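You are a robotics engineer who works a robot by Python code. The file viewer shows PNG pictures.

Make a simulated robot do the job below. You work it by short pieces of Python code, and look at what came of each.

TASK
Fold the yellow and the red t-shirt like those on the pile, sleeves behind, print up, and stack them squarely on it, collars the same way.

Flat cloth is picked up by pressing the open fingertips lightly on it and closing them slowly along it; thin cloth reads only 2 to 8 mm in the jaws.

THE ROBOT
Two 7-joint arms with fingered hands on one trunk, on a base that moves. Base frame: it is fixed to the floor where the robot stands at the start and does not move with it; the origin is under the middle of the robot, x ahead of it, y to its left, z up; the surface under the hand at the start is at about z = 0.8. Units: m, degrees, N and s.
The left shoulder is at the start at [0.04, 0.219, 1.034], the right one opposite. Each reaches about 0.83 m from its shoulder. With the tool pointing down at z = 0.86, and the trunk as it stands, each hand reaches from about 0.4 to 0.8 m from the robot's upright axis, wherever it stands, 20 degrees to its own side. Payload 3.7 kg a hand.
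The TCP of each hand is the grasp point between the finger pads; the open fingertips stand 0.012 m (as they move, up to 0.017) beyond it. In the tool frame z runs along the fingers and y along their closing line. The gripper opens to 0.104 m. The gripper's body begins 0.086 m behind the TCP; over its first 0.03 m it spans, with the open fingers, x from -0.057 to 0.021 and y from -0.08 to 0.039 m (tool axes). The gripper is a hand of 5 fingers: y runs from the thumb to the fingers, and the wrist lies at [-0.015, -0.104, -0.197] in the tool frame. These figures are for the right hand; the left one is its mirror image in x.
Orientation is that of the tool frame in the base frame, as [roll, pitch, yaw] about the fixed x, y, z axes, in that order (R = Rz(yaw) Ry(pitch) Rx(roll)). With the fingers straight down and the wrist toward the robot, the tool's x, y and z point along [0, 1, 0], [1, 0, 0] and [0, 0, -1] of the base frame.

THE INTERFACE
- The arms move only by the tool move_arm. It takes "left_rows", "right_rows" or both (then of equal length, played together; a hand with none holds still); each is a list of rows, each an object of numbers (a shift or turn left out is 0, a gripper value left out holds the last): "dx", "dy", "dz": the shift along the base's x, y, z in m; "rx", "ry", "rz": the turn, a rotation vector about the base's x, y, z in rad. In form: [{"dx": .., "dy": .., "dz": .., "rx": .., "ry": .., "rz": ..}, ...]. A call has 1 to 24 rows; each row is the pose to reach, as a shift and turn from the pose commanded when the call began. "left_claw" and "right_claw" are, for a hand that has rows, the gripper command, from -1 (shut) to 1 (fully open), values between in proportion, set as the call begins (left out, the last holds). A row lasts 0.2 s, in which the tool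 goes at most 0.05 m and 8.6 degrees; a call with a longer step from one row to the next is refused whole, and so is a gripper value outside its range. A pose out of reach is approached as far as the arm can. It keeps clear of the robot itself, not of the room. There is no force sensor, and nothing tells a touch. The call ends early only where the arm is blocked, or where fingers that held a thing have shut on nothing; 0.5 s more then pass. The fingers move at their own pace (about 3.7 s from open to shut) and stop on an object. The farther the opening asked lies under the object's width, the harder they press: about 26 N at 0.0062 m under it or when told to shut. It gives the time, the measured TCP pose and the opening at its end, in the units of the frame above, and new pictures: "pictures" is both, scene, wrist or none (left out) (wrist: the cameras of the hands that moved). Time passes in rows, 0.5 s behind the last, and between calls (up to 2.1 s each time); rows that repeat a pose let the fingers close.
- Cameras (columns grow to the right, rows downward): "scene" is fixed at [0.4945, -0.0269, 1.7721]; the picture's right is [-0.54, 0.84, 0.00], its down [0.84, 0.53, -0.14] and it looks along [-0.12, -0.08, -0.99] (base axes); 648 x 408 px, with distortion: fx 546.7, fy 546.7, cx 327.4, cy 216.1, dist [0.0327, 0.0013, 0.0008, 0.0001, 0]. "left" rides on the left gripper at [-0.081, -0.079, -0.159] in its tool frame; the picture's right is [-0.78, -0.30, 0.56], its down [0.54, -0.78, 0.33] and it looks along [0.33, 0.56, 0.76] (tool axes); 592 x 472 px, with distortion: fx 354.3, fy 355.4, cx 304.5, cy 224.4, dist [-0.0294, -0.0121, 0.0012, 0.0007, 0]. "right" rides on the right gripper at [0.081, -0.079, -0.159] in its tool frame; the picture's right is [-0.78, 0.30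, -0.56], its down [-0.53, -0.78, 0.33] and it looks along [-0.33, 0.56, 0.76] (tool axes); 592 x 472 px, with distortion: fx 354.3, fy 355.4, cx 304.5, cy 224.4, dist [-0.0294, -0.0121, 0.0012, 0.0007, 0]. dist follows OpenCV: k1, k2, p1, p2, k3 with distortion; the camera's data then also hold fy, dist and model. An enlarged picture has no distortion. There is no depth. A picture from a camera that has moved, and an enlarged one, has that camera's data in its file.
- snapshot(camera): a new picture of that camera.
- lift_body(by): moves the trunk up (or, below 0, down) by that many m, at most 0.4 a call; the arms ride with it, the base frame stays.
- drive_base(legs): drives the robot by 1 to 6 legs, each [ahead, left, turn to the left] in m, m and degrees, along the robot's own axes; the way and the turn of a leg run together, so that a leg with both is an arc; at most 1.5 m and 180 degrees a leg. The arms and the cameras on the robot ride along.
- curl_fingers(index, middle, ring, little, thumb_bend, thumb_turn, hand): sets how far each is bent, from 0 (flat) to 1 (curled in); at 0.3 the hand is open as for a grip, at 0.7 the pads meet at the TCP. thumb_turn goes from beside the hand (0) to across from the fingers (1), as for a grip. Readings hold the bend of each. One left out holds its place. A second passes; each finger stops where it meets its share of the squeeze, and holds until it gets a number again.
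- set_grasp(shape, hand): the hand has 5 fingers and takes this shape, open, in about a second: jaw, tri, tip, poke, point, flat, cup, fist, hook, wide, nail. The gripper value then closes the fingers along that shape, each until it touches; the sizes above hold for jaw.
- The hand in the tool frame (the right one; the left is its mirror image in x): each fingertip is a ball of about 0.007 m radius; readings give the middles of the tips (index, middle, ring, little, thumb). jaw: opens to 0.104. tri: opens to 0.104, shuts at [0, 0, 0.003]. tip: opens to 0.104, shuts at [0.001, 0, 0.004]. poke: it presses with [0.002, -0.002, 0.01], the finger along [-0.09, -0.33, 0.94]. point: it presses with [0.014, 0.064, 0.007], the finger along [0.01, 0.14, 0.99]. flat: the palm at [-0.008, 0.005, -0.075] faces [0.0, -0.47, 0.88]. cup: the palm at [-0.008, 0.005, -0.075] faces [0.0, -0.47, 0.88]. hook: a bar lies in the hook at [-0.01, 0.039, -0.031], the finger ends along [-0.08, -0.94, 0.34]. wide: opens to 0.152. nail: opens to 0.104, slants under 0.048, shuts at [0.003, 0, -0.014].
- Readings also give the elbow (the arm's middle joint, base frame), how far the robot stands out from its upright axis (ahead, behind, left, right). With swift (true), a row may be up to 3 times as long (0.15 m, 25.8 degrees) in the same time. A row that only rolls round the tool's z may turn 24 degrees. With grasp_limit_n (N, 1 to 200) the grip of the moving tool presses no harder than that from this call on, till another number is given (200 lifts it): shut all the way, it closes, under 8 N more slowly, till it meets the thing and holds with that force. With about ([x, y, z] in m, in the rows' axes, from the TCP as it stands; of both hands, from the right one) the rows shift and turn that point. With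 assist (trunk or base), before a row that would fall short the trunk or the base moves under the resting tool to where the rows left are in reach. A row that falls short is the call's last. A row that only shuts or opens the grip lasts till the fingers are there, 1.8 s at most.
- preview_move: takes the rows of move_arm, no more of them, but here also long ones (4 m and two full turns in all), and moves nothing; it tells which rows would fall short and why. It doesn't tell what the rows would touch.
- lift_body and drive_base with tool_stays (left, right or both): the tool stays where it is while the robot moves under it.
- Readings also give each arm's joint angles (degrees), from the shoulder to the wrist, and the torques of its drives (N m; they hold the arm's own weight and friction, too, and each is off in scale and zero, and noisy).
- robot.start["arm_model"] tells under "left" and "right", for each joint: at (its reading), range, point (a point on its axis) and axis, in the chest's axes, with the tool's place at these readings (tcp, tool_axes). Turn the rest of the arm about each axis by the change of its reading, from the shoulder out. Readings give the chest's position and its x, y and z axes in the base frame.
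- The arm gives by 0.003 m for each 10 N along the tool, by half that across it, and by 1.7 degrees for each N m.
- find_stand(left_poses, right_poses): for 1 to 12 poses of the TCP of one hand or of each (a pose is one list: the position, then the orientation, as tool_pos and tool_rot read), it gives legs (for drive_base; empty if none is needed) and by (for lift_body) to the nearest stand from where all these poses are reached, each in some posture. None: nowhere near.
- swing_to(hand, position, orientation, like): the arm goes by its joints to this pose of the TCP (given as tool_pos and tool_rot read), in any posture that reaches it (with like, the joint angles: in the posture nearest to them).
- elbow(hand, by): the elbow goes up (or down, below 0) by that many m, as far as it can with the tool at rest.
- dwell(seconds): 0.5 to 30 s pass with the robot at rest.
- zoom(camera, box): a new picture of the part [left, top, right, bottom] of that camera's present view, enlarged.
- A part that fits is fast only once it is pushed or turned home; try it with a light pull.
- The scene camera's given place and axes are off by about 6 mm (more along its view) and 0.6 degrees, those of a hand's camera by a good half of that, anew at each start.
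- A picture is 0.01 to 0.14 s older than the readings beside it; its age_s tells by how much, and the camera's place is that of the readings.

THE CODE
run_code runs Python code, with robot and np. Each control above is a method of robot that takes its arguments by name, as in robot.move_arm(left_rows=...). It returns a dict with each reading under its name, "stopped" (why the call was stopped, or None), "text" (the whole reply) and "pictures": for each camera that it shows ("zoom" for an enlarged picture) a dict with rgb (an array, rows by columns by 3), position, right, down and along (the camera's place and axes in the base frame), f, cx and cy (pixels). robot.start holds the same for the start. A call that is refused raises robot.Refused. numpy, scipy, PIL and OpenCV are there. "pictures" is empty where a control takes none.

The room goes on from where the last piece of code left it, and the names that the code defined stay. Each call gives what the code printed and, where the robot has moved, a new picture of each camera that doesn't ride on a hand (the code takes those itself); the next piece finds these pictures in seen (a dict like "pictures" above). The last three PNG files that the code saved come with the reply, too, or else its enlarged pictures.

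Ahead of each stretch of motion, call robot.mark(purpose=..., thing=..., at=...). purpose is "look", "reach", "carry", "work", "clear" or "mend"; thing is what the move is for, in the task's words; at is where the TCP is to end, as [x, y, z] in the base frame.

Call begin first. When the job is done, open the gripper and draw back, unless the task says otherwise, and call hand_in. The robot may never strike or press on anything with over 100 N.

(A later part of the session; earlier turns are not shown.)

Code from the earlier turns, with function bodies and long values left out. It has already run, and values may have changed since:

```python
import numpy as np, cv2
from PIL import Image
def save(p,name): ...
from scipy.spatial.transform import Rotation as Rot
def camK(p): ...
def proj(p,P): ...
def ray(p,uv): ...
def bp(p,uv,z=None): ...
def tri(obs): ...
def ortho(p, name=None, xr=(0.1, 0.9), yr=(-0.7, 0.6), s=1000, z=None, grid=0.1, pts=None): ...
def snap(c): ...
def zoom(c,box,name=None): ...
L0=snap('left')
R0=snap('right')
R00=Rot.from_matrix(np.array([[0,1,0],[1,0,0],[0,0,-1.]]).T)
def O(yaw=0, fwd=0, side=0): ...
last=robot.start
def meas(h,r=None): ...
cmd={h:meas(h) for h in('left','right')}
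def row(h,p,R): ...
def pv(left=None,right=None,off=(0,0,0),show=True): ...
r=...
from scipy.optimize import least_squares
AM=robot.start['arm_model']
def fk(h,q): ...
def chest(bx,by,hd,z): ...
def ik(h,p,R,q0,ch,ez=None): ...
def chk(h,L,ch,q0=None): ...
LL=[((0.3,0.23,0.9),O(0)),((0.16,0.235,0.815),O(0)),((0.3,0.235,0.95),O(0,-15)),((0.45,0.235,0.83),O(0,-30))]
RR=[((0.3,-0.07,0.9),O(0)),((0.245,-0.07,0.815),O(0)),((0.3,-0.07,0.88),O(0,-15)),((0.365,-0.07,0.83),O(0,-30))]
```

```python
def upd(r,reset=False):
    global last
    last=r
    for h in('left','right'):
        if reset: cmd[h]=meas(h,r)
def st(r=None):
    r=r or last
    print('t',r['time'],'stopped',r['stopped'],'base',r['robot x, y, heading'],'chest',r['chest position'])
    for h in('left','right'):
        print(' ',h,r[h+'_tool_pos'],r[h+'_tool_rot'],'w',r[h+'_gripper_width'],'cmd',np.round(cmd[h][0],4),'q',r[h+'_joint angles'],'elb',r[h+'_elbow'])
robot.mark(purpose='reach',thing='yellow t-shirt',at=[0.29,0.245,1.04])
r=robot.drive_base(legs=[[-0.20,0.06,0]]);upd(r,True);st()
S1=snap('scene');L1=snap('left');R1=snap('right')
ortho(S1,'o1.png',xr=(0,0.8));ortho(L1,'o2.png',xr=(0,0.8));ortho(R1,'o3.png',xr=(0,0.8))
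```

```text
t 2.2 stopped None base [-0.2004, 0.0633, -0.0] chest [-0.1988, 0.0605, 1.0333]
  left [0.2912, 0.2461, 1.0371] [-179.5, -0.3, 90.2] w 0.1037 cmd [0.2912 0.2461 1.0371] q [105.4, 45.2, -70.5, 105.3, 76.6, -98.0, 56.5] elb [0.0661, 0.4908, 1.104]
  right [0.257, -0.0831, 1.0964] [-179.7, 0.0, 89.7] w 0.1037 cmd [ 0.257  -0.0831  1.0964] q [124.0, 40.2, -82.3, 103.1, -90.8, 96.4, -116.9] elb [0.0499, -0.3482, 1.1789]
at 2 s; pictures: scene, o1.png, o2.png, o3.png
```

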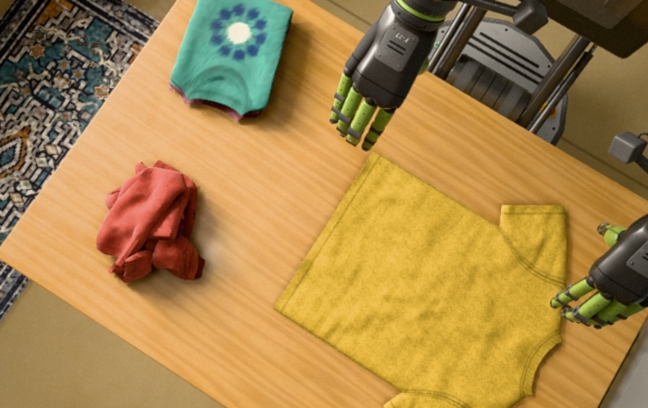

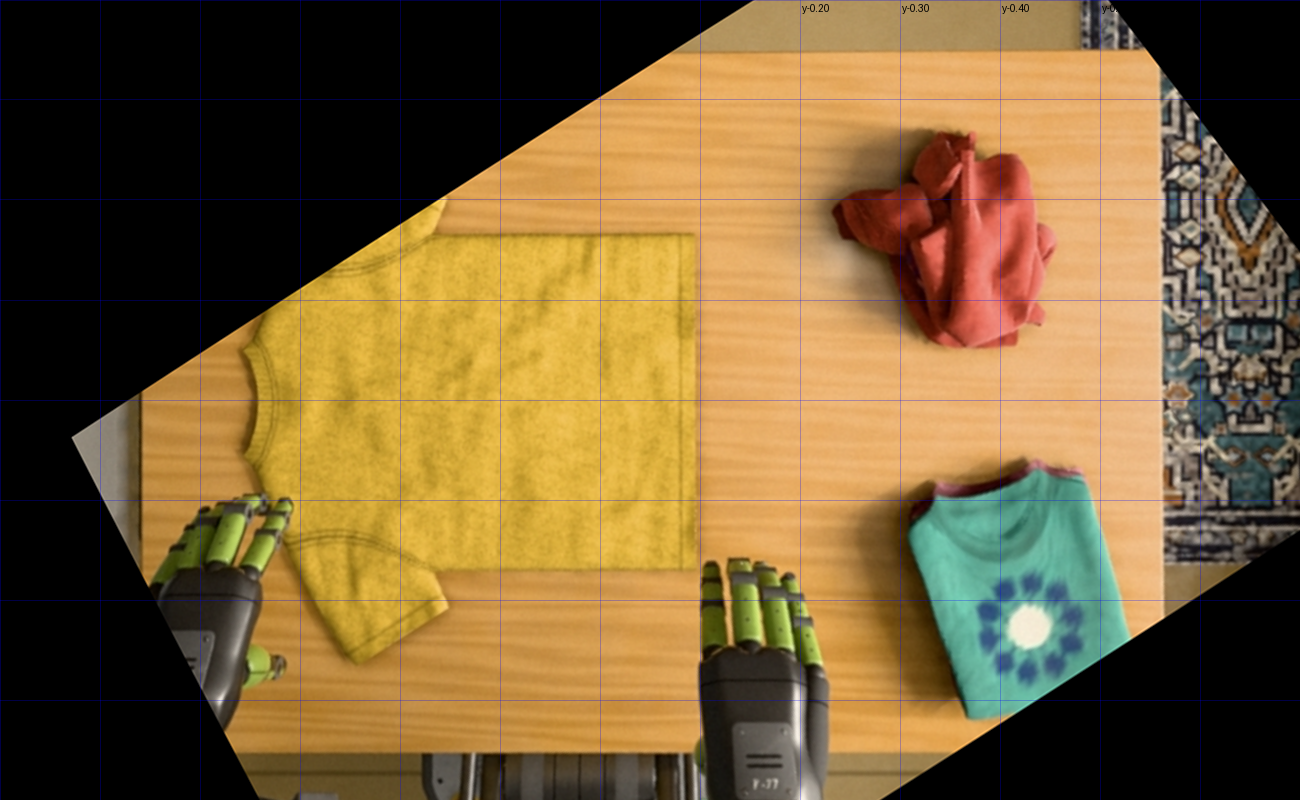

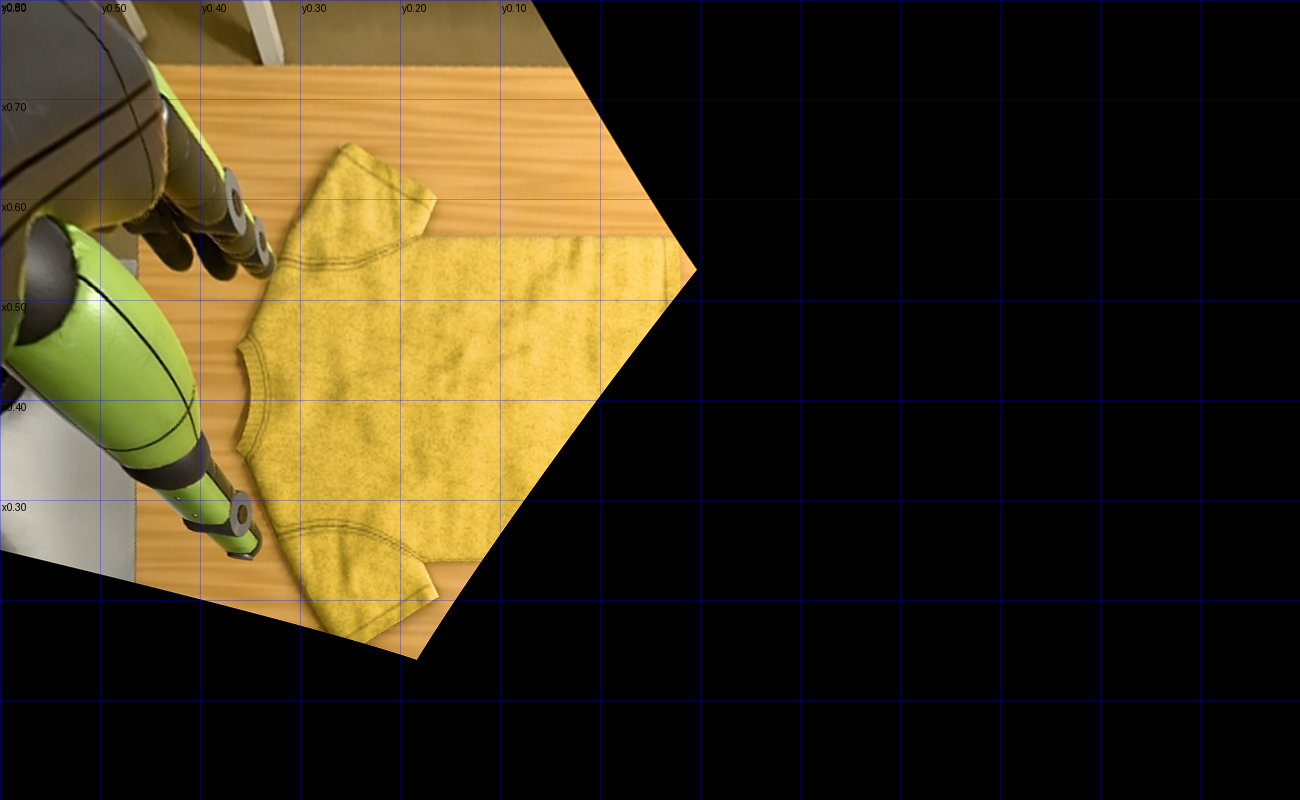

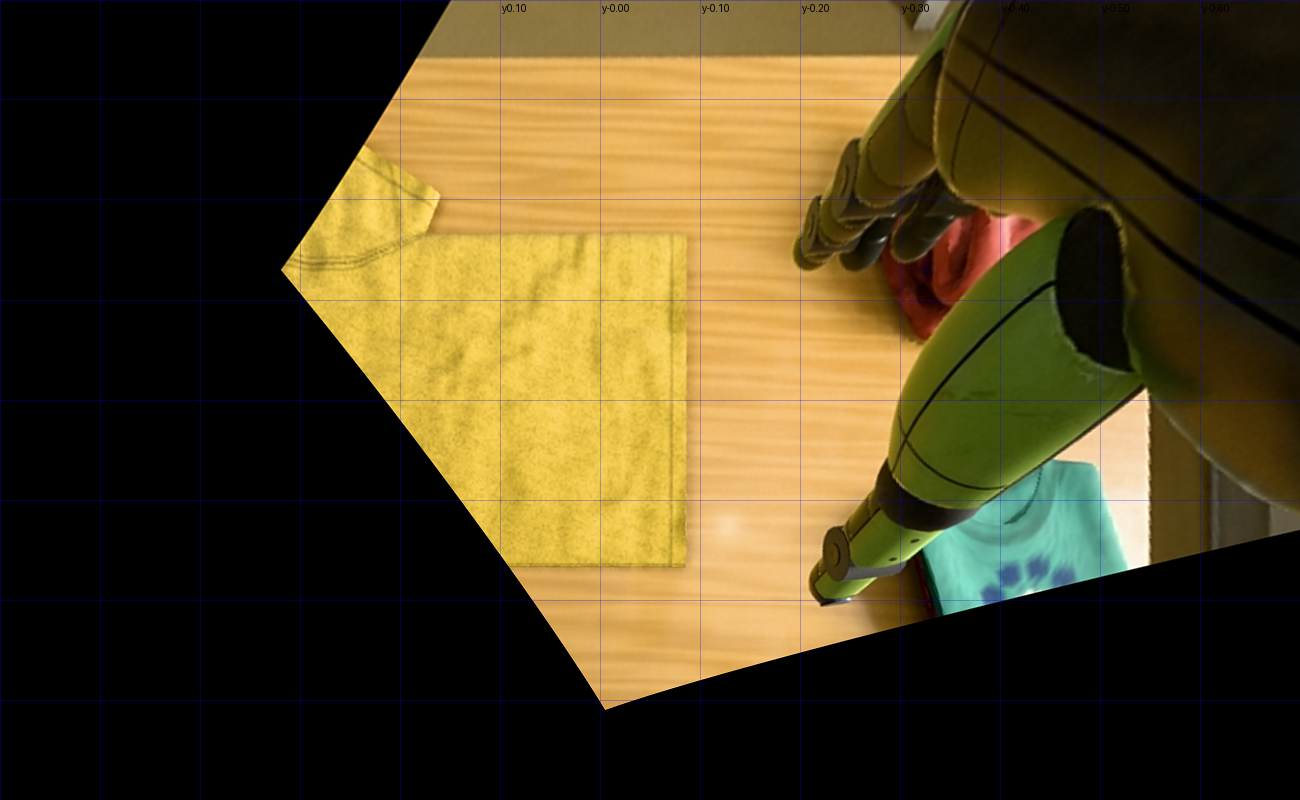

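```python
def o2uv(p,x,y,z=0.8): return proj(p,[[x,y,z]])[0]
def zscan(pa,pb,xr,yr,zs):
    out=[]
    for z in zs:
        a=cv2.cvtColor(ortho(pa,None,xr,yr,1000,z),cv2.COLOR_RGB2LAB).astype(np.float32)
        b=cv2.cvtColor(ortho(pb,None,xr,yr,1000,z),cv2.COLOR_RGB2LAB).astype(np.float32)
        f=lambda m:(lambda g:g-cv2.GaussianBlur(g,(0,0),8))(m[...,0]+2*m[...,2])
        (dx,dy),rsp=cv2.phaseCorrelate(f(a),f(b),cv2.createHanningWindow(a.shape[1::-1],cv2.CV_32F))
        out.append((z,round(-dy,1),round(-dx,1),round(rsp,2)))
    return out
print('L0-L1',zscan(L0,L1,(0.48,0.68),(0.08,0.27),[0.79,0.8,0.81]))
print('R0-R1',zscan(R0,R1,(0.44,0.62),(-0.12,0.0),[0.79,0.8,0.81]))
print('L1-R1',zscan(L1,R1,(0.47,0.64),(0.0,0.22),[0.79,0.8,0.81]))
print('S1-R1',zscan(S1,R1,(0.2,0.4),(-0.12,0.03),[0.79,0.8,0.81]))
print('S1-L1',zscan(S1,L1,(0.22,0.42),(0.13,0.3),[0.79,0.8,0.81]))
Zp=zoom('scene',[160,0,310,130],'z1.png')
ortho(Zp,'o1.png',xr=(0.03,0.38),yr=(-0.58,-0.25),s=2500,z=0.83,grid=0.05)
Zr=zoom('right',[330,330,500,472])
ortho(Zr,'o2.png',xr=(0.03,0.38),yr=(-0.58,-0.25),s=2500,z=0.83,grid=0.05)
```

```text
L0-L1 [(0.79, 2.1, -1.0, 0.89), (0.8, -3.0, 0.4, 0.92), (0.81, -8.0, 2.1, 0.89)]
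R0-R1 [(0.79, 6.6, -2.6, 0.8), (0.8, 2.2, -1.5, 0.82), (0.81, -2.3, 0.1, 0.76)]
L1-R1 [(0.79, 1.1, 0.2, 0.91), (0.8, 1.5, -3.4, 0.89), (0.81, 2.0, -7.2, 0.84)]
S1-R1 [(0.79, 10.8, 9.2, 0.82), (0.8, 6.0, 9.8, 0.87), (0.81, 1.1, 10.4, 0.85)]
S1-L1 [(0.79, 14.9, 7.7, 0.96), (0.8, 10.4, 8.8, 0.95), (0.81, 6.6, 9.8, 0.68)]
at 2 s; pictures: z1.png, o1.png, o2.png
```

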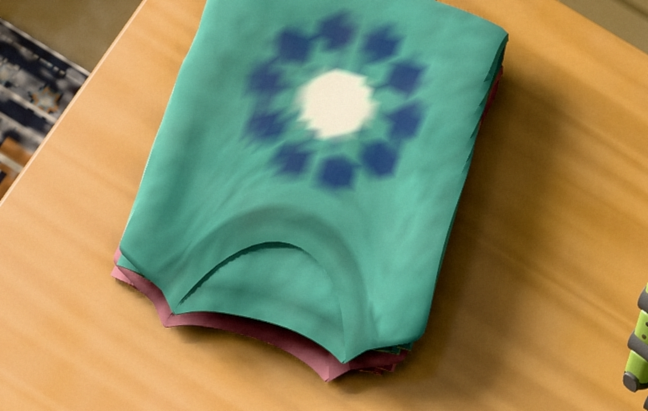

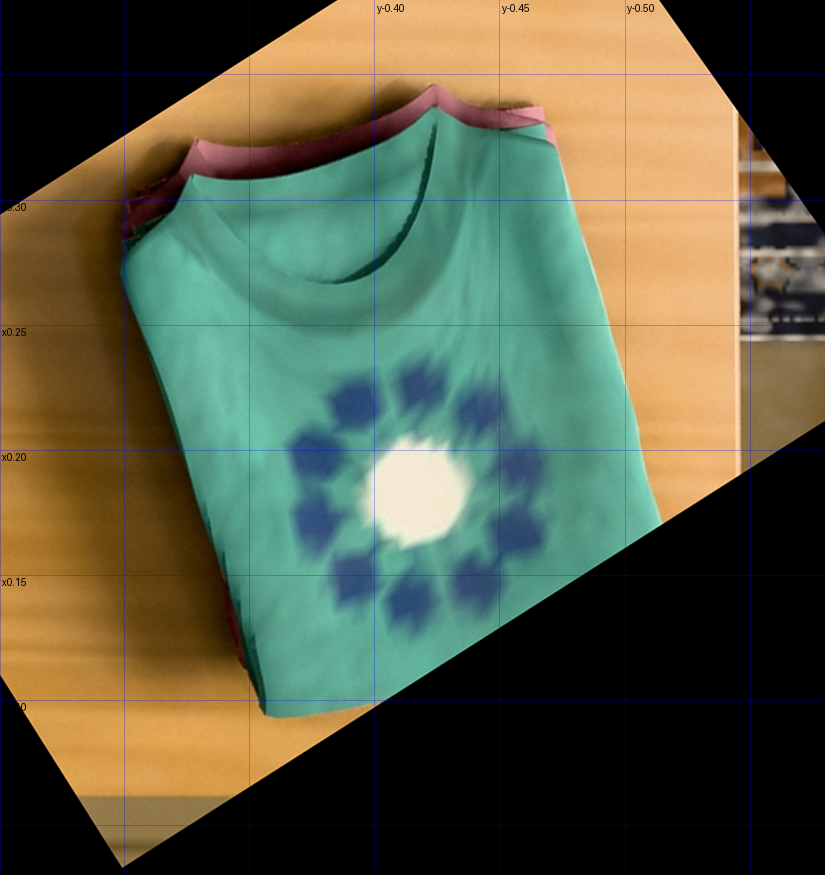

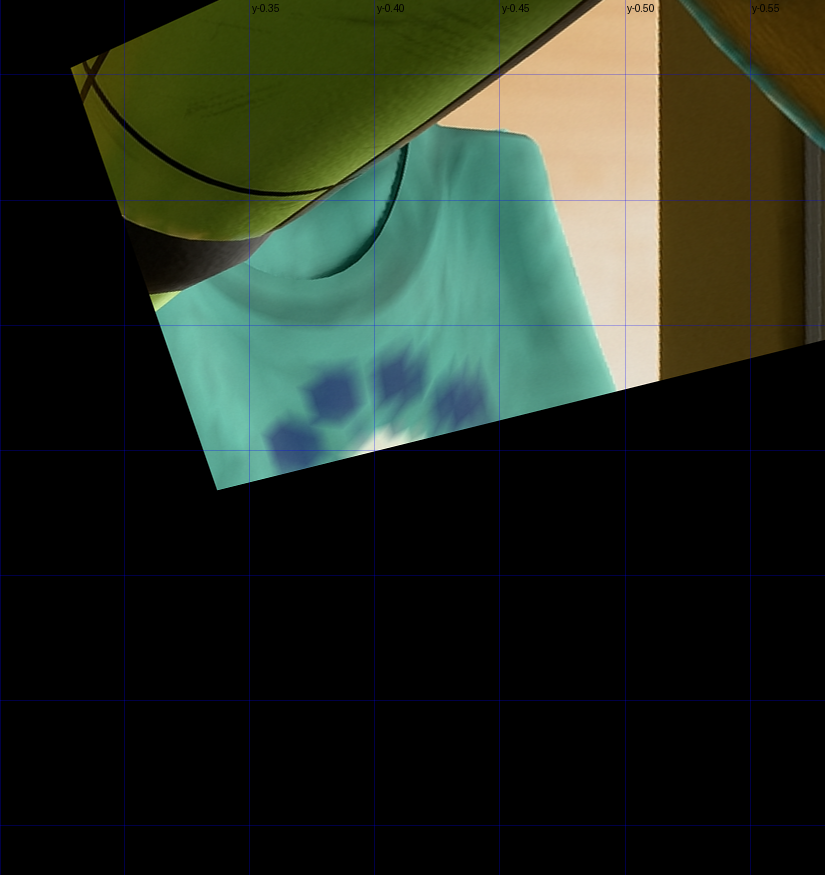

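```python
from scipy.spatial.transform import Slerp
def seg(a,b,n,ease=True):
    (p0,Ra),(p1,Rb)=a,b;p0=np.array(p0,float);p1=np.array(p1,float);w=(Rb*Ra.inv()).as_rotvec();out=[]
    for i in range(1,n+1):
        t=i/n
        if ease: t=0.5*t+0.5*(3*t*t-2*t**3)
        out.append((p0+(p1-p0)*t,Rot.from_rotvec(w*t)*Ra))
    return out
def curve(keys,n,ease=True):
    # smooth path through key poses, n rows, first key is the start
    from scipy.interpolate import PchipInterpolator
    P=np.array([k[0] for k in keys],float);Rs=Rot.concatenate([k[1] for k in keys])
    d=[max(np.linalg.norm(P[i+1]-P[i]),(Rs[i+1]*Rs[i].inv()).magnitude()*0.33,1e-4) for i in range(len(P)-1)]
    s=np.r_[0,np.cumsum(d)];s/=s[-1];f=PchipInterpolator(s,P);g=Slerp(s,Rs);out=[]
    for i in range(1,n+1):
        t=i/n
        if ease: t=0.6*t+0.4*(3*t*t-2*t**3)
        t=min(t,1);out.append((f(t),g(t)))
    return out
def claw(w): return float(np.clip(w/0.052-1,-1,1))
def mv(left=None,right=None,lw=None,rw=None,quiet=False,**kw):
    for h,L,w in(('left',left,lw),('right',right,rw)):
        if L:
            kw[h+'_rows']=[row(h,p,R) for p,R in L]
            if w is not None: kw[h+'_claw']=claw(w)
    r=robot.move_arm(**kw);upd(r)
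    for h,L in(('left',left),('right',right)):
        if L:
            cmd[h]=(np.array(L[-1][0],float),L[-1][1])
            e=np.linalg.norm(meas(h)[0]-cmd[h][0])
            if r['stopped'] or e>0.012:
                print('!!',h,'off by',round(e,4),r['stopped']);cmd[h]=meas(h)
    if r['stopped']: print(r['text'])
    elif not quiet: st()
    return r
def tips(h):
    p,R=meas(h);return np.round(R.apply(np.array(last[h+'_fingertips']))+p,4)
def fing():
    for h in('left','right'): print(h,'bend',last[h+'_bend'],'\n tool',last[h+'_fingertips'],'\n tq',last[h+'_joint torques'])
gl=np.array([0.177,0.25,0.835]);gr=np.array([0.262,-0.065,0.835])
Lp=curve([cmd['left'],(gl+[0.015,0,0.05],O()),(gl,O())],12);Rp=curve([cmd['right'],(gr+[0,0,0.05],O()),(gr,O())],12)
pv(Lp+[(gl-[0,0,0.025],O())],Rp+[(gr-[0,0,0.025],O())])
```

```text
every row is in reach
left fingertips at the last pose, as now bent (base frame): [[0.234, 0.244, 0.808], [0.235, 0.261, 0.807], [0.236, 0.278, 0.811], [0.233, 0.293, 0.83], [0.117, 0.25, 0.809]]
right fingertips at the last pose, as now bent (base frame): [[0.319, -0.059, 0.808], [0.32, -0.076, 0.807], [0.32, -0.093, 0.811], [0.318, -0.108, 0.83], [0.202, -0.066, 0.809]]
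at 2 s; pictures: scene
```

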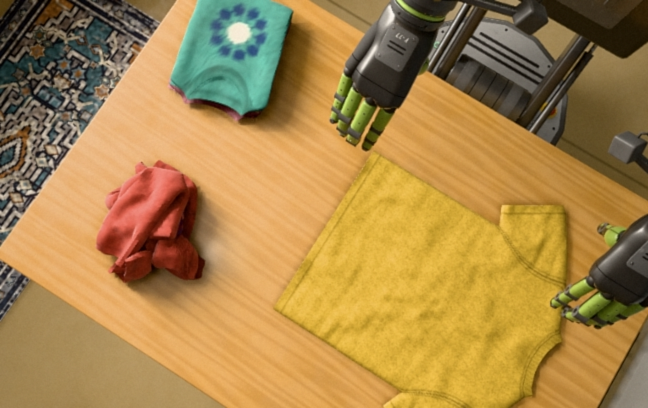

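```python
robot.mark(purpose='reach',thing='yellow t-shirt',at=[0.177,0.25,0.812])
r=mv(Lp,Rp,0.03,0.03);fing()
print(tips('left'),tips('right'))
def wr(n=2):
    global Lc,Rc
    Lc=snap('left');Rc=snap('right')
    im=Image.fromarray(np.hstack([Lc['rgb'],Rc['rgb']]));im=im.resize((int(im.width*1.4),int(im.height*1.4)),Image.LANCZOS);im.save('w.png')
wr()
ortho(Lc,'o1.png',xr=(0.1,0.45),yr=(0.05,0.4),s=2000,grid=0.05,pts=tips('left'));ortho(Rc,'o2.png',xr=(0.1,0.45),yr=(-0.2,0.15),s=2000,grid=0.05,pts=tips('right'))
```

```text
t 5.7 stopped None base [-0.2003, 0.0633, -0.0] chest [-0.1989, 0.0604, 1.033]
  left [0.1761, 0.2494, 0.836] [-179.9, 0.2, 90.0] w 0.03 cmd [0.177 0.25  0.835] q [82.0, 62.0, -81.1, 143.2, 52.8, -87.6, 80.4] elb [0.004, 0.5499, 1.0139]
  right [0.261, -0.0653, 0.8356] [-180.0, -0.1, 89.9] w 0.0305 cmd [ 0.262 -0.065  0.835] q [97.9, 43.6, -99.0, 123.4, -124.3, 78.7, -94.7] elb [0.0819, -0.3631, 1.064]
left bend [0.59, 0.59, 0.58, 0.59, 0.58, 1.0] 
 tool [[-0.0062, 0.0221, 0.0034], [0.0104, 0.0215, 0.0042], [0.0276, 0.0231, -0.0004], [0.0423, 0.0241, -0.0112], [-0.0011, -0.0225, 0.0028]] 
 tq [14.93, -0.72, 4.6, -0.72, -0.52, 0.11, 0.05]
right bend [0.59, 0.59, 0.58, 0.59, 0.59, 1.0] 
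 tool [[0.0062, 0.0214, 0.004], [-0.0117, 0.0213, 0.0045], [-0.0268, 0.0229, -0.0001], [-0.0426, 0.0248, -0.0121], [-0.0003, -0.0234, 0.0035]] 
 tq [14.1, -1.95, 5.74, -0.37, -0.74, 0.04, 0.02]
[[0.1982 0.2432 0.8326]
 [0.1976 0.2598 0.8317]
 [0.1992 0.277  0.8363]
 [0.2002 0.2917 0.847 ]
 [0.1536 0.2483 0.8332]] [[ 0.2824 -0.0591  0.8316]
 [ 0.2823 -0.077   0.8311]
 [ 0.2839 -0.0921  0.8357]
 [ 0.2857 -0.108   0.8476]
 [ 0.2376 -0.0656  0.8321]]
Traceback (most recent call last):
  File "code10", line 9, in <module>
    ortho(Lc,'o1.png',xr=(0.1,0.45),yr=(0.05,0.4),s=2000,grid=0.05,pts=tips('left'));ortho(Rc,'o2.png',xr=(0.1,0.45),yr=(-0.2,0.15),s=2000,grid=0.05,pts=tips('right'))
    ~~~~~^^^^^^^^^^^^^^^^^^^^^^^^^^^^^^^^^^^^^^^^^^^^^^^^^^^^^^^^^^^^^^^^^^^^^^^^^^^
  File "code2", line 49, in ortho
    for q in (pts or []):
              ^^^^^^^^^
ValueError: The truth value of an array with more than one element is ambiguous. Use a.any() or a.all()
at 6 s; pictures: scene, w.png
```

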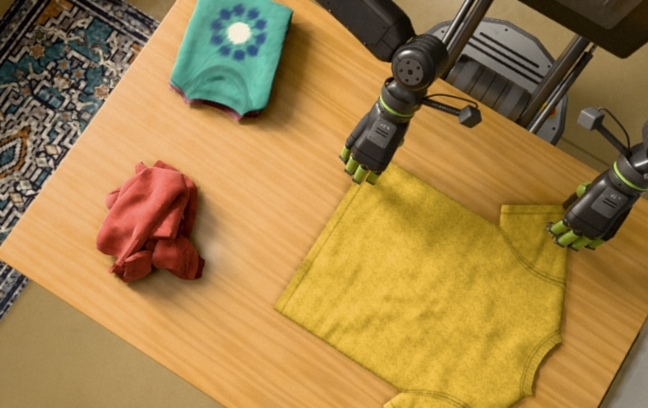

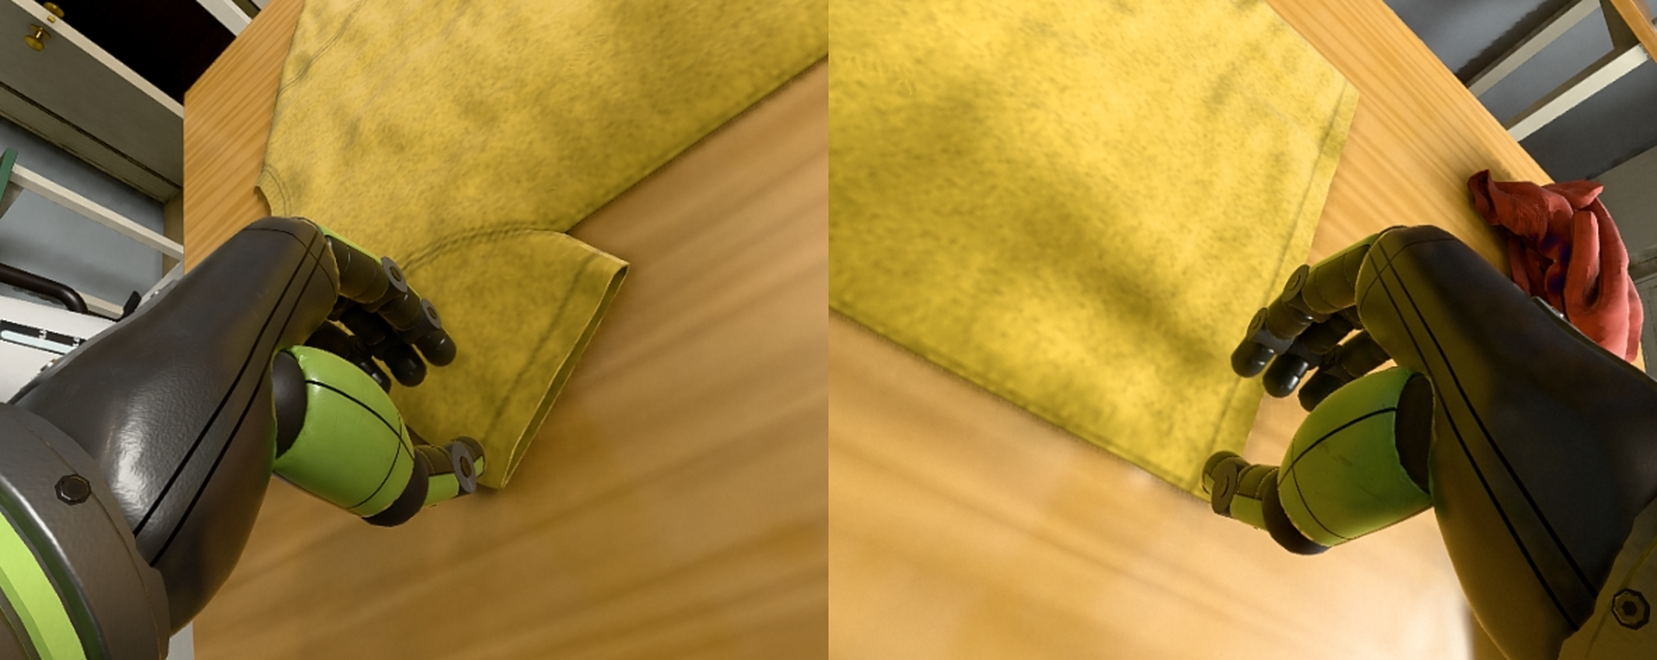

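```python
ortho(Lc,'o1.png',xr=(0.1,0.45),yr=(0.05,0.4),s=2000,grid=0.05,pts=list(tips('left')));ortho(Rc,'o2.png',xr=(0.1,0.45),yr=(-0.2,0.15),s=2000,grid=0.05,pts=list(tips('right')))
print('L1-Lc',zscan(L1,Lc,(0.22,0.36),(0.14,0.26),[0.795,0.8,0.805,0.81]))
print('R1-Rc',zscan(R1,Rc,(0.33,0.5),(-0.1,0.03),[0.795,0.8,0.805,0.81]))
for p,h in((Lc,'left'),(Rc,'right')): print(proj(p,tips(h))*1.4)
```

```text
L1-Lc [(0.795, 5.3, -0.3, 0.56), (0.8, 1.5, -1.0, 0.57), (0.805, -2.3, -1.1, 0.54), (0.81, -5.6, -2.0, 0.31)]
R1-Rc [(0.795, 5.2, -0.8, 0.62), (0.8, 2.2, 0.2, 0.74), (0.805, -1.1, 1.1, 0.78), (0.81, -4.5, 2.1, 0.7)]
[[433.58437801 352.42257915]
 [404.34279021 374.19370889]
 [366.36841187 388.23866875]
 [323.93726157 397.3898305 ]
 [458.99906625 460.15090934]]
[[419.35071735 357.46748503]
 [451.48302455 379.23360371]
 [485.42788072 390.75582013]
 [531.92071118 399.02171537]
 [397.08241227 466.85814946]]
at 6 s; pictures: o1.png, o2.png
```

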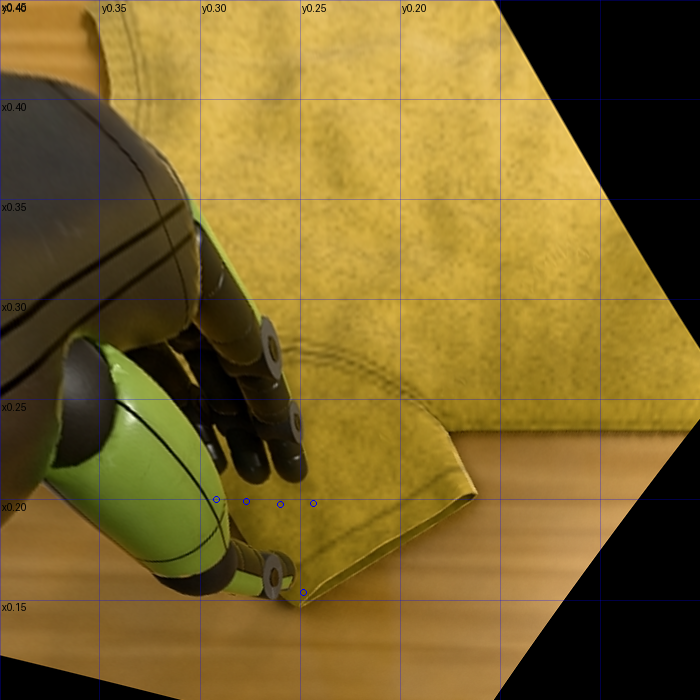

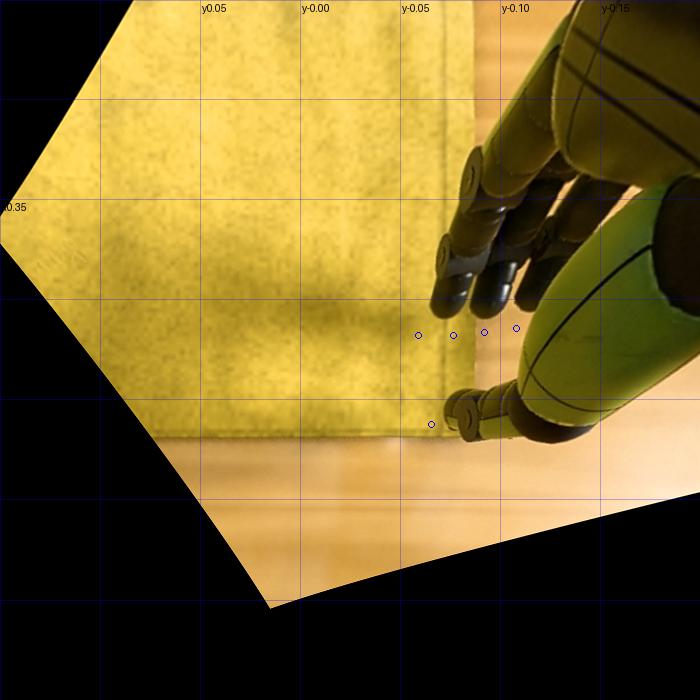

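```python
gl=np.array([0.181,0.248,0.809]);gr=np.array([0.262,-0.065,0.809])
r=mv(seg(cmd['left'],(gl,O()),4),seg(cmd['right'],(gr,O()),4));fing();wr()
```

```text
t 7.1 stopped None base [-0.2003, 0.0632, -0.0] chest [-0.199, 0.0604, 1.033]
  left [0.18, 0.2473, 0.8104] [-180.0, 0.2, 90.0] w 0.03 cmd [0.181 0.248 0.809] q [78.0, 61.3, -83.5, 142.1, 46.8, -85.6, 81.2] elb [0.0061, 0.548, 1.0011]
  right [0.2608, -0.0656, 0.8106] [-180.0, -0.1, 89.9] w 0.0305 cmd [ 0.262 -0.065  0.809] q [94.8, 43.4, -100.8, 123.3, -128.6, 77.3, -93.2] elb [0.0839, -0.3619, 1.05]
left bend [0.59, 0.59, 0.58, 0.59, 0.58, 1.0] 
 tool [[-0.0062, 0.0221, 0.0034], [0.0104, 0.0215, 0.0042], [0.0276, 0.0231, -0.0004], [0.0423, 0.0241, -0.0112], [-0.0011, -0.0225, 0.0028]] 
 tq [14.21, 1.24, 4.52, 0.07, -0.4, 0.01, 0.01]
right bend [0.59, 0.59, 0.58, 0.59, 0.59, 1.0] 
 tool [[0.0062, 0.0214, 0.004], [-0.0117, 0.0213, 0.0045], [-0.0268, 0.0229, -0.0001], [-0.0426, 0.0248, -0.0121], [-0.0003, -0.0234, 0.0035]] 
 tq [13.02, -2.09, 5.36, 0.32, -0.77, 0.04, 0.03]
at 7 s; pictures: scene, w.png
```

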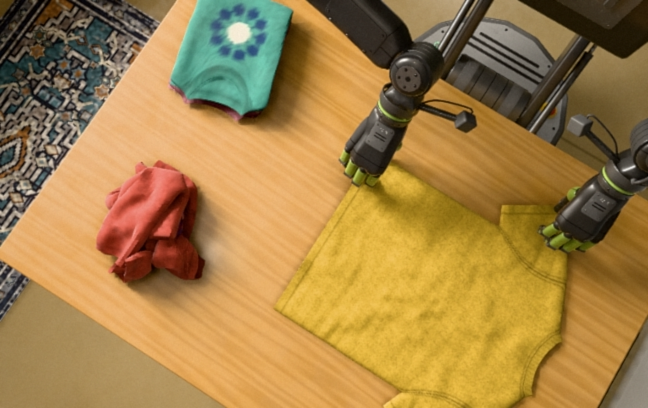

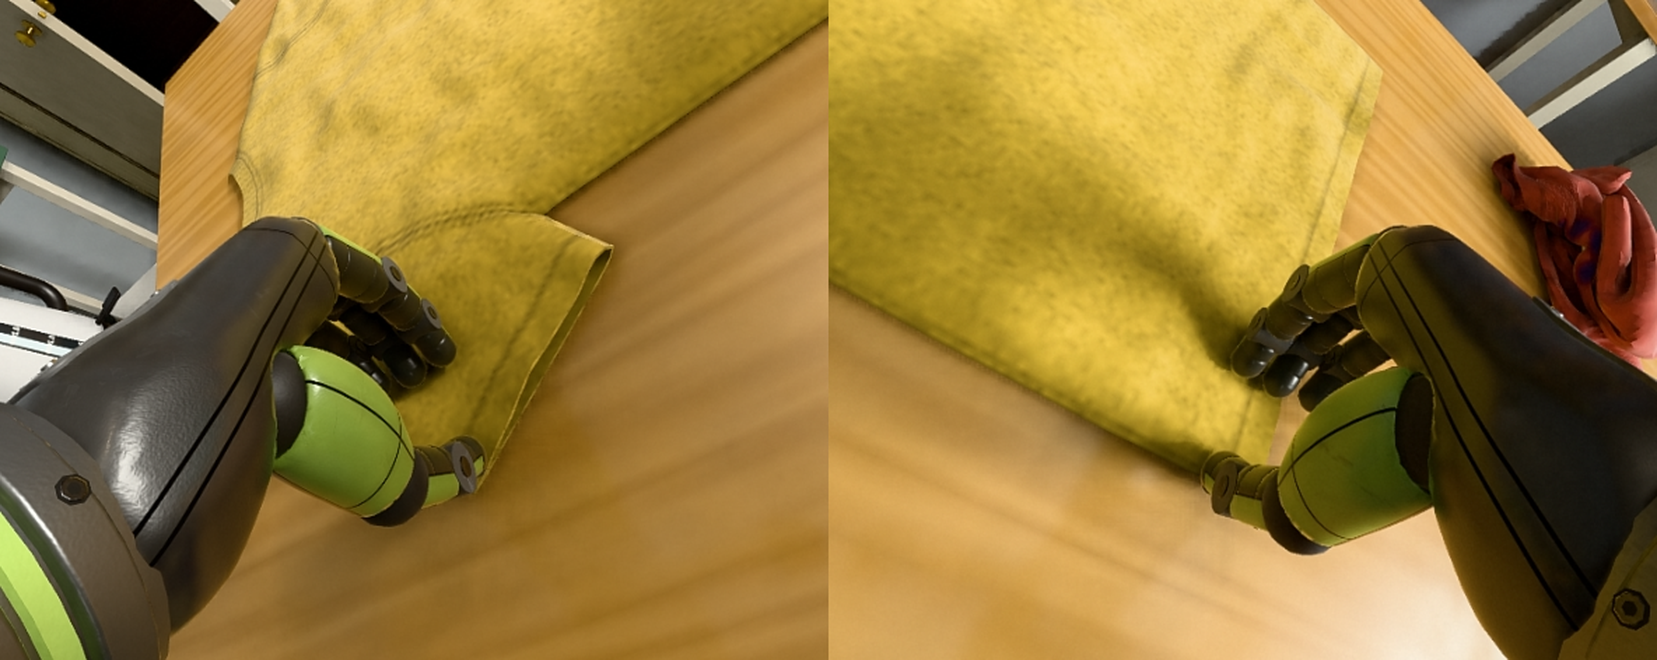

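```python
def pinch(hs,dz=-0.0015,shift={},n=6,extra=2,**kw):
    a={}
    for h in hs:
        p,R=cmd[h];s=np.array(shift.get(h,[0,0,0]),float)
        a[h]=[(p+[0,0,dz]+s*min(1,(i+1)/(n-1)),R) for i in range(n+extra)]
    return mv(a.get('left'),a.get('right'),0,0,**kw)
robot.mark(purpose='work',thing='yellow t-shirt',at=[0.424,0.248,0.83])
r=pinch(['left','right'],shift={'left':[0.011,0,0],'right':[0.011,0,0]});fing();wr()
```

```text
t 9.2 stopped None base [-0.2004, 0.0633, -0.0] chest [-0.2, 0.0605, 1.0331]
  left [0.1905, 0.2482, 0.8109] [179.9, 0.2, 90.1] w 0.0 cmd [0.192  0.248  0.8075] q [78.1, 60.6, -83.2, 139.9, 47.1, -84.9, 79.8] elb [0.0091, 0.5459, 0.9999]
  right [0.2717, -0.0651, 0.8107] [179.9, 0.0, 90.0] w 0.0 cmd [ 0.273  -0.065   0.8075] q [94.7, 42.8, -100.6, 120.8, -128.3, 76.1, -94.8] elb [0.0861, -0.3599, 1.0499]
left bend [0.68, 0.7, 0.72, 0.72, 0.7, 1.0] 
 tool [[-0.006, 0.0055, 0.0053], [0.0076, 0.0028, 0.0055], [0.0265, -0.0009, 0.0012], [0.0435, 0.0018, -0.0123], [-0.0018, -0.0067, 0.0039]] 
 tq [12.33, 0.54, 3.24, -0.1, -0.26, 0.04, 0.1]
right bend [0.68, 0.71, 0.72, 0.72, 0.7, 1.0] 
 tool [[0.0059, 0.0064, 0.0041], [-0.0117, 0.0022, 0.0036], [-0.0285, 0.0004, 0.0008], [-0.0437, 0.002, -0.0117], [0.0007, -0.007, 0.0043]] 
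 tq [12.14, -1.08, 4.43, -0.1, -0.58, 0.08, -0.03]
at 10 s; pictures: scene, w.png
```

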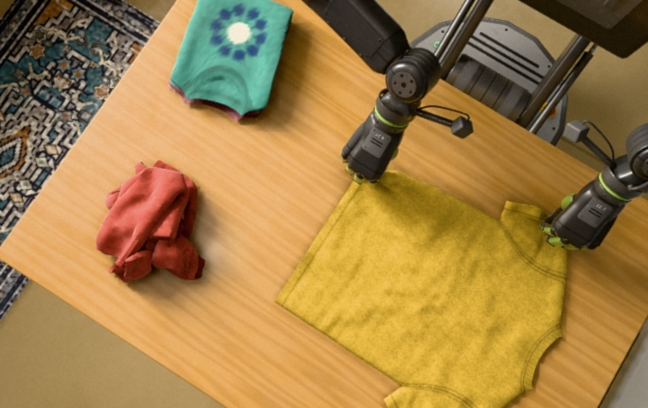

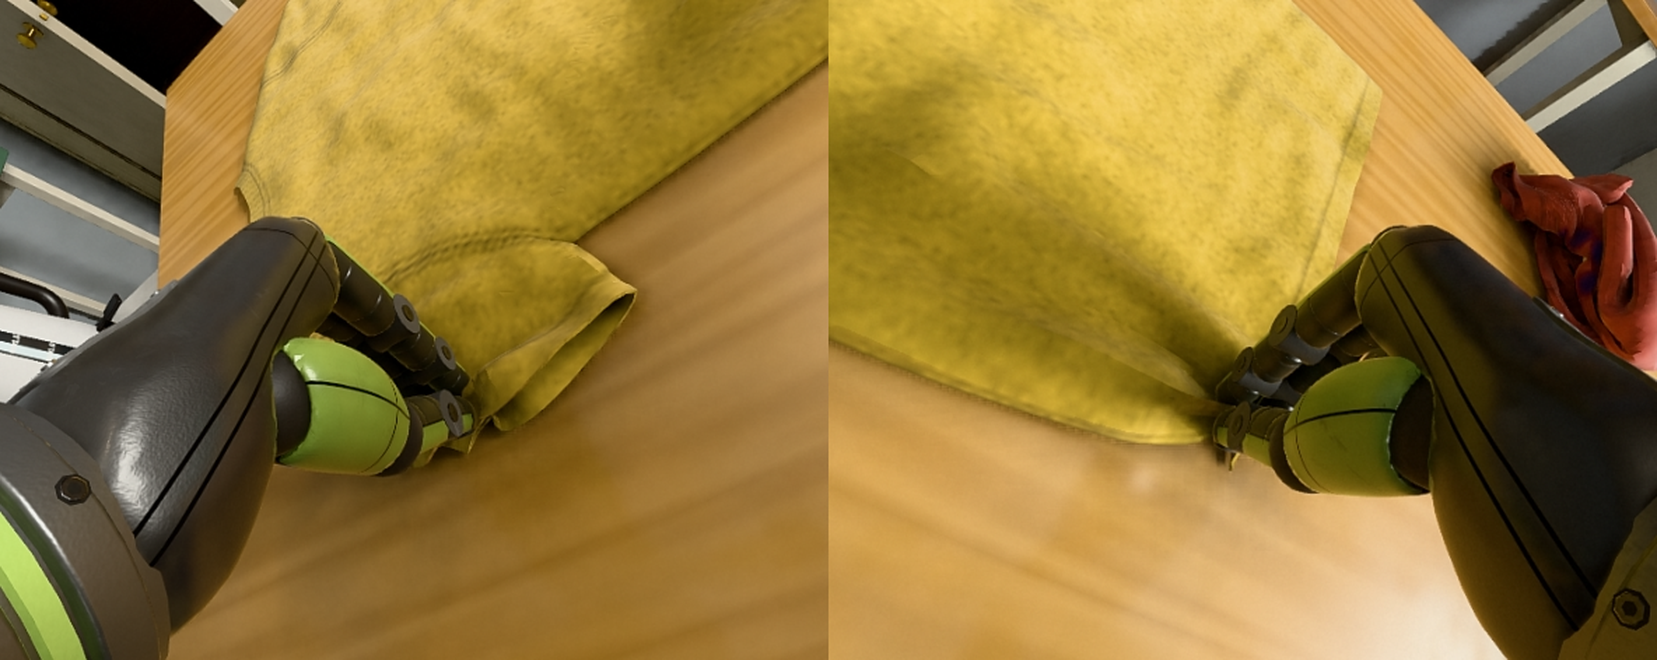

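```python
def sc(name='o1.png',xr=(0.05,0.75),yr=(-0.25,0.45),s=1400,z=0.803,grid=0.05,pts=None):
    global Sc
    Sc=snap('scene');ortho(Sc,name,xr=xr,yr=yr,s=s,z=z,grid=grid,pts=pts)
Lp=curve([cmd['left'],((0.22,0.248,0.865),O(0,-4)),((0.305,0.248,0.905),O(0,-12))],7)
Rp=curve([cmd['right'],((0.282,-0.065,0.828),O(0,-5)),((0.308,-0.065,0.842),O(0,-15))],7)
r=mv(Lp,Rp);wr();sc()
```

```text
t 11.7 stopped None base [-0.2003, 0.0633, -0.0] chest [-0.1979, 0.0603, 1.034]
  left [0.3036, 0.2475, 0.9064] [-167.8, 0.0, 90.0] w 0.0 cmd [0.305 0.248 0.905] q [92.6, 45.7, -77.0, 103.1, 74.3, -90.3, 55.6] elb [0.0739, 0.4928, 1.05]
  right [0.3066, -0.0655, 0.8432] [-164.9, -0.1, 90.1] w 0.0 cmd [ 0.308 -0.065  0.842] q [98.8, 36.7, -96.7, 100.0, -103.2, 77.6, -114.6] elb [0.1039, -0.3319, 1.0731]
at 12 s; pictures: scene, w.png, o1.png
```

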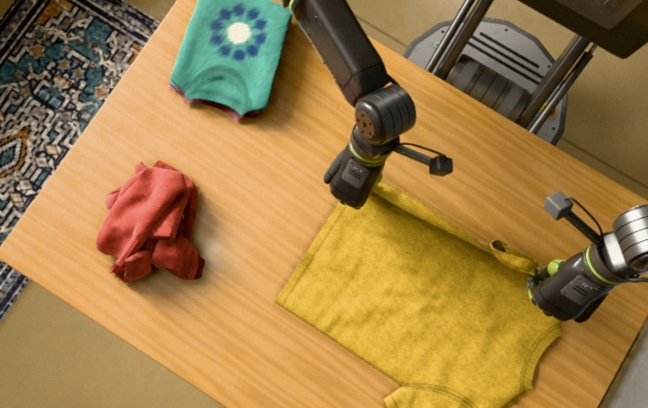

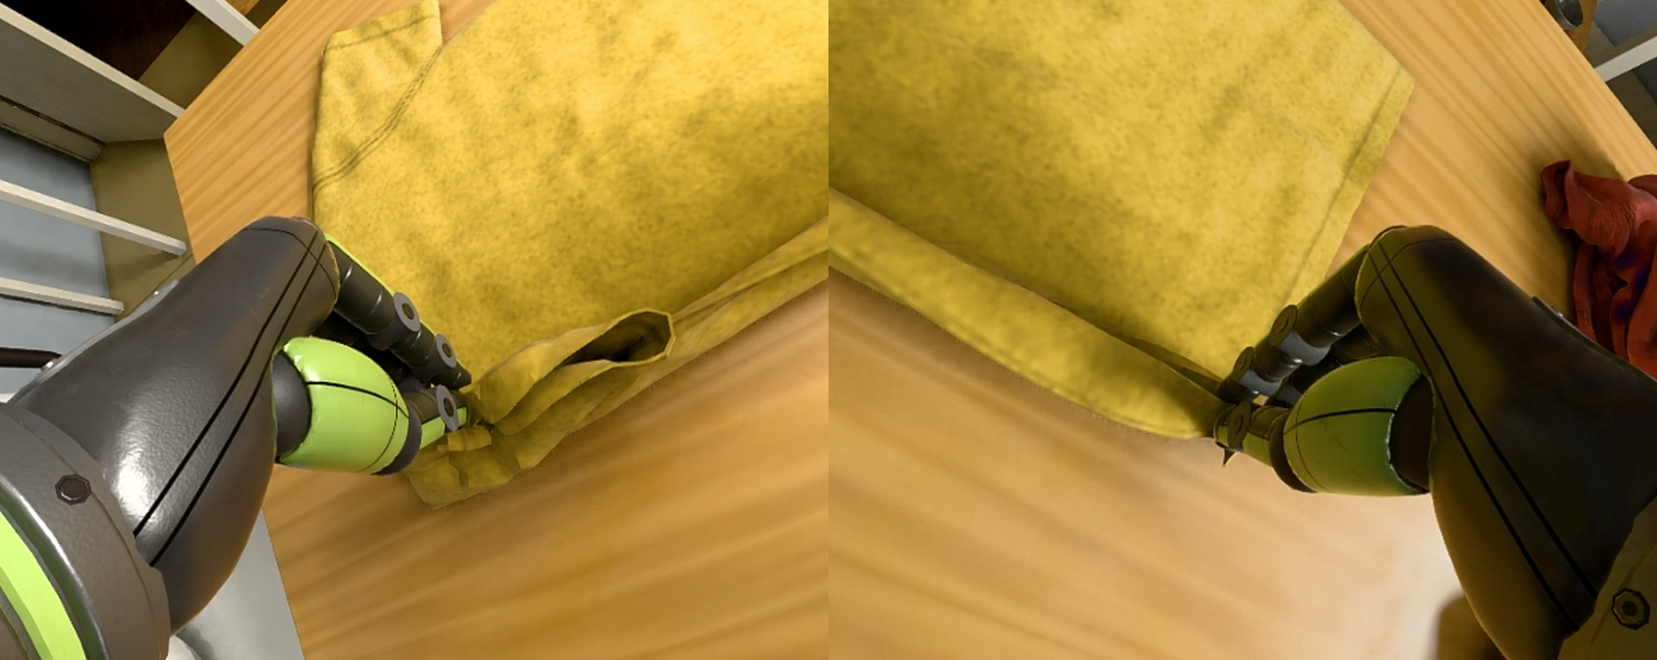

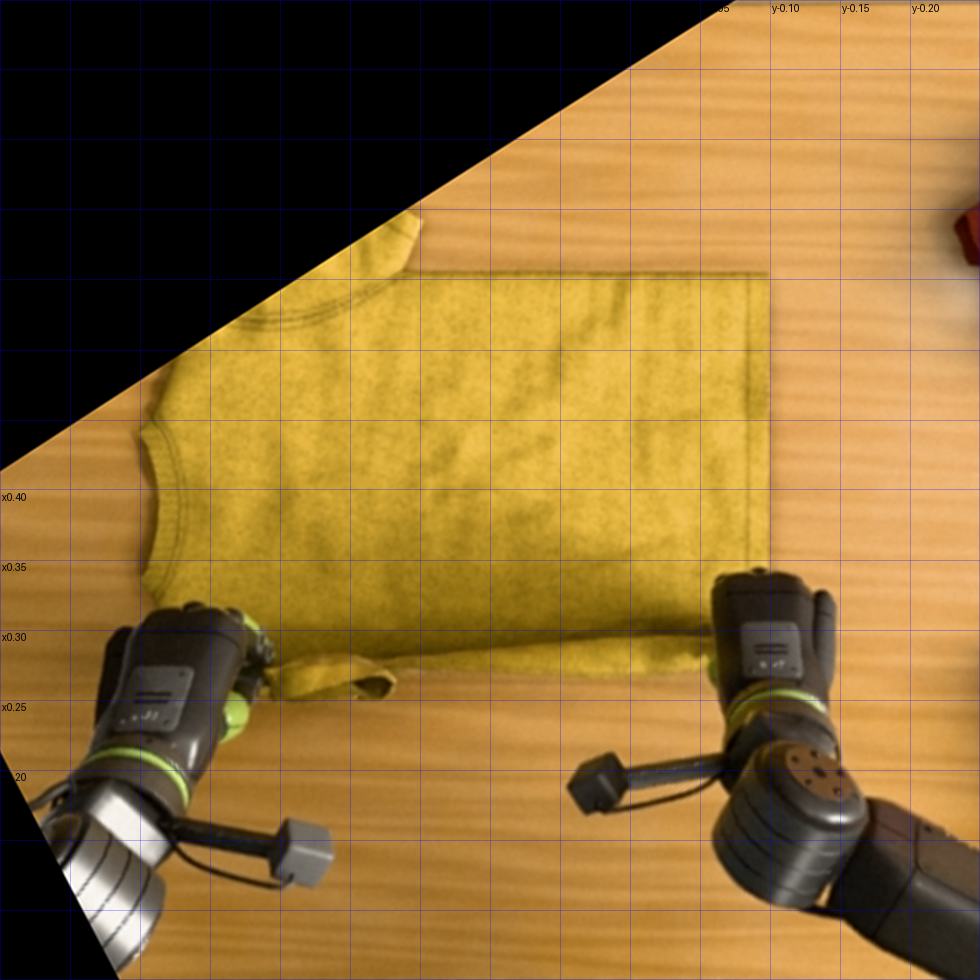

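```python
Lp=curve([cmd['left'],((0.375,0.248,0.875),O(0,-22)),((0.412,0.248,0.83),O(0,-30))],7)
Rp=curve([cmd['right'],((0.33,-0.065,0.838),O(0,-30)),((0.342,-0.065,0.828),O(0,-42))],7)
q=pv(Lp,Rp)
if 'every row' in q['text']:
    r=mv(Lp,Rp);wr();sc()
```

```text
every row is in reach
left fingertips at the last pose, as now bent (base frame): [[0.414, 0.242, 0.823], [0.406, 0.257, 0.831], [0.409, 0.275, 0.831], [0.418, 0.291, 0.841], [0.406, 0.247, 0.831]]
right fingertips at the last pose, as now bent (base frame): [[0.343, -0.06, 0.82], [0.339, -0.078, 0.827], [0.34, -0.094, 0.828], [0.35, -0.109, 0.836], [0.334, -0.065, 0.829]]
t 13.7 stopped None base [-0.2003, 0.0632, -0.0] chest [-0.1971, 0.0604, 1.034]
  left [0.4115, 0.2469, 0.8306] [-150.2, 0.2, 90.1] w 0.0 cmd [0.412 0.248 0.83 ] q [88.1, 20.2, -79.2, 46.5, 78.6, -89.4, 25.6] elb [0.144, 0.3711, 1.0283]
  right [0.3409, -0.0656, 0.8293] [-137.8, -0.2, 89.9] w 0.0 cmd [ 0.342 -0.065  0.828] q [93.5, 18.8, -94.6, 55.9, -82.2, 92.8, -142.9] elb [0.1461, -0.242, 1.0521]
at 14 s; pictures: scene, w.png, o1.png
```

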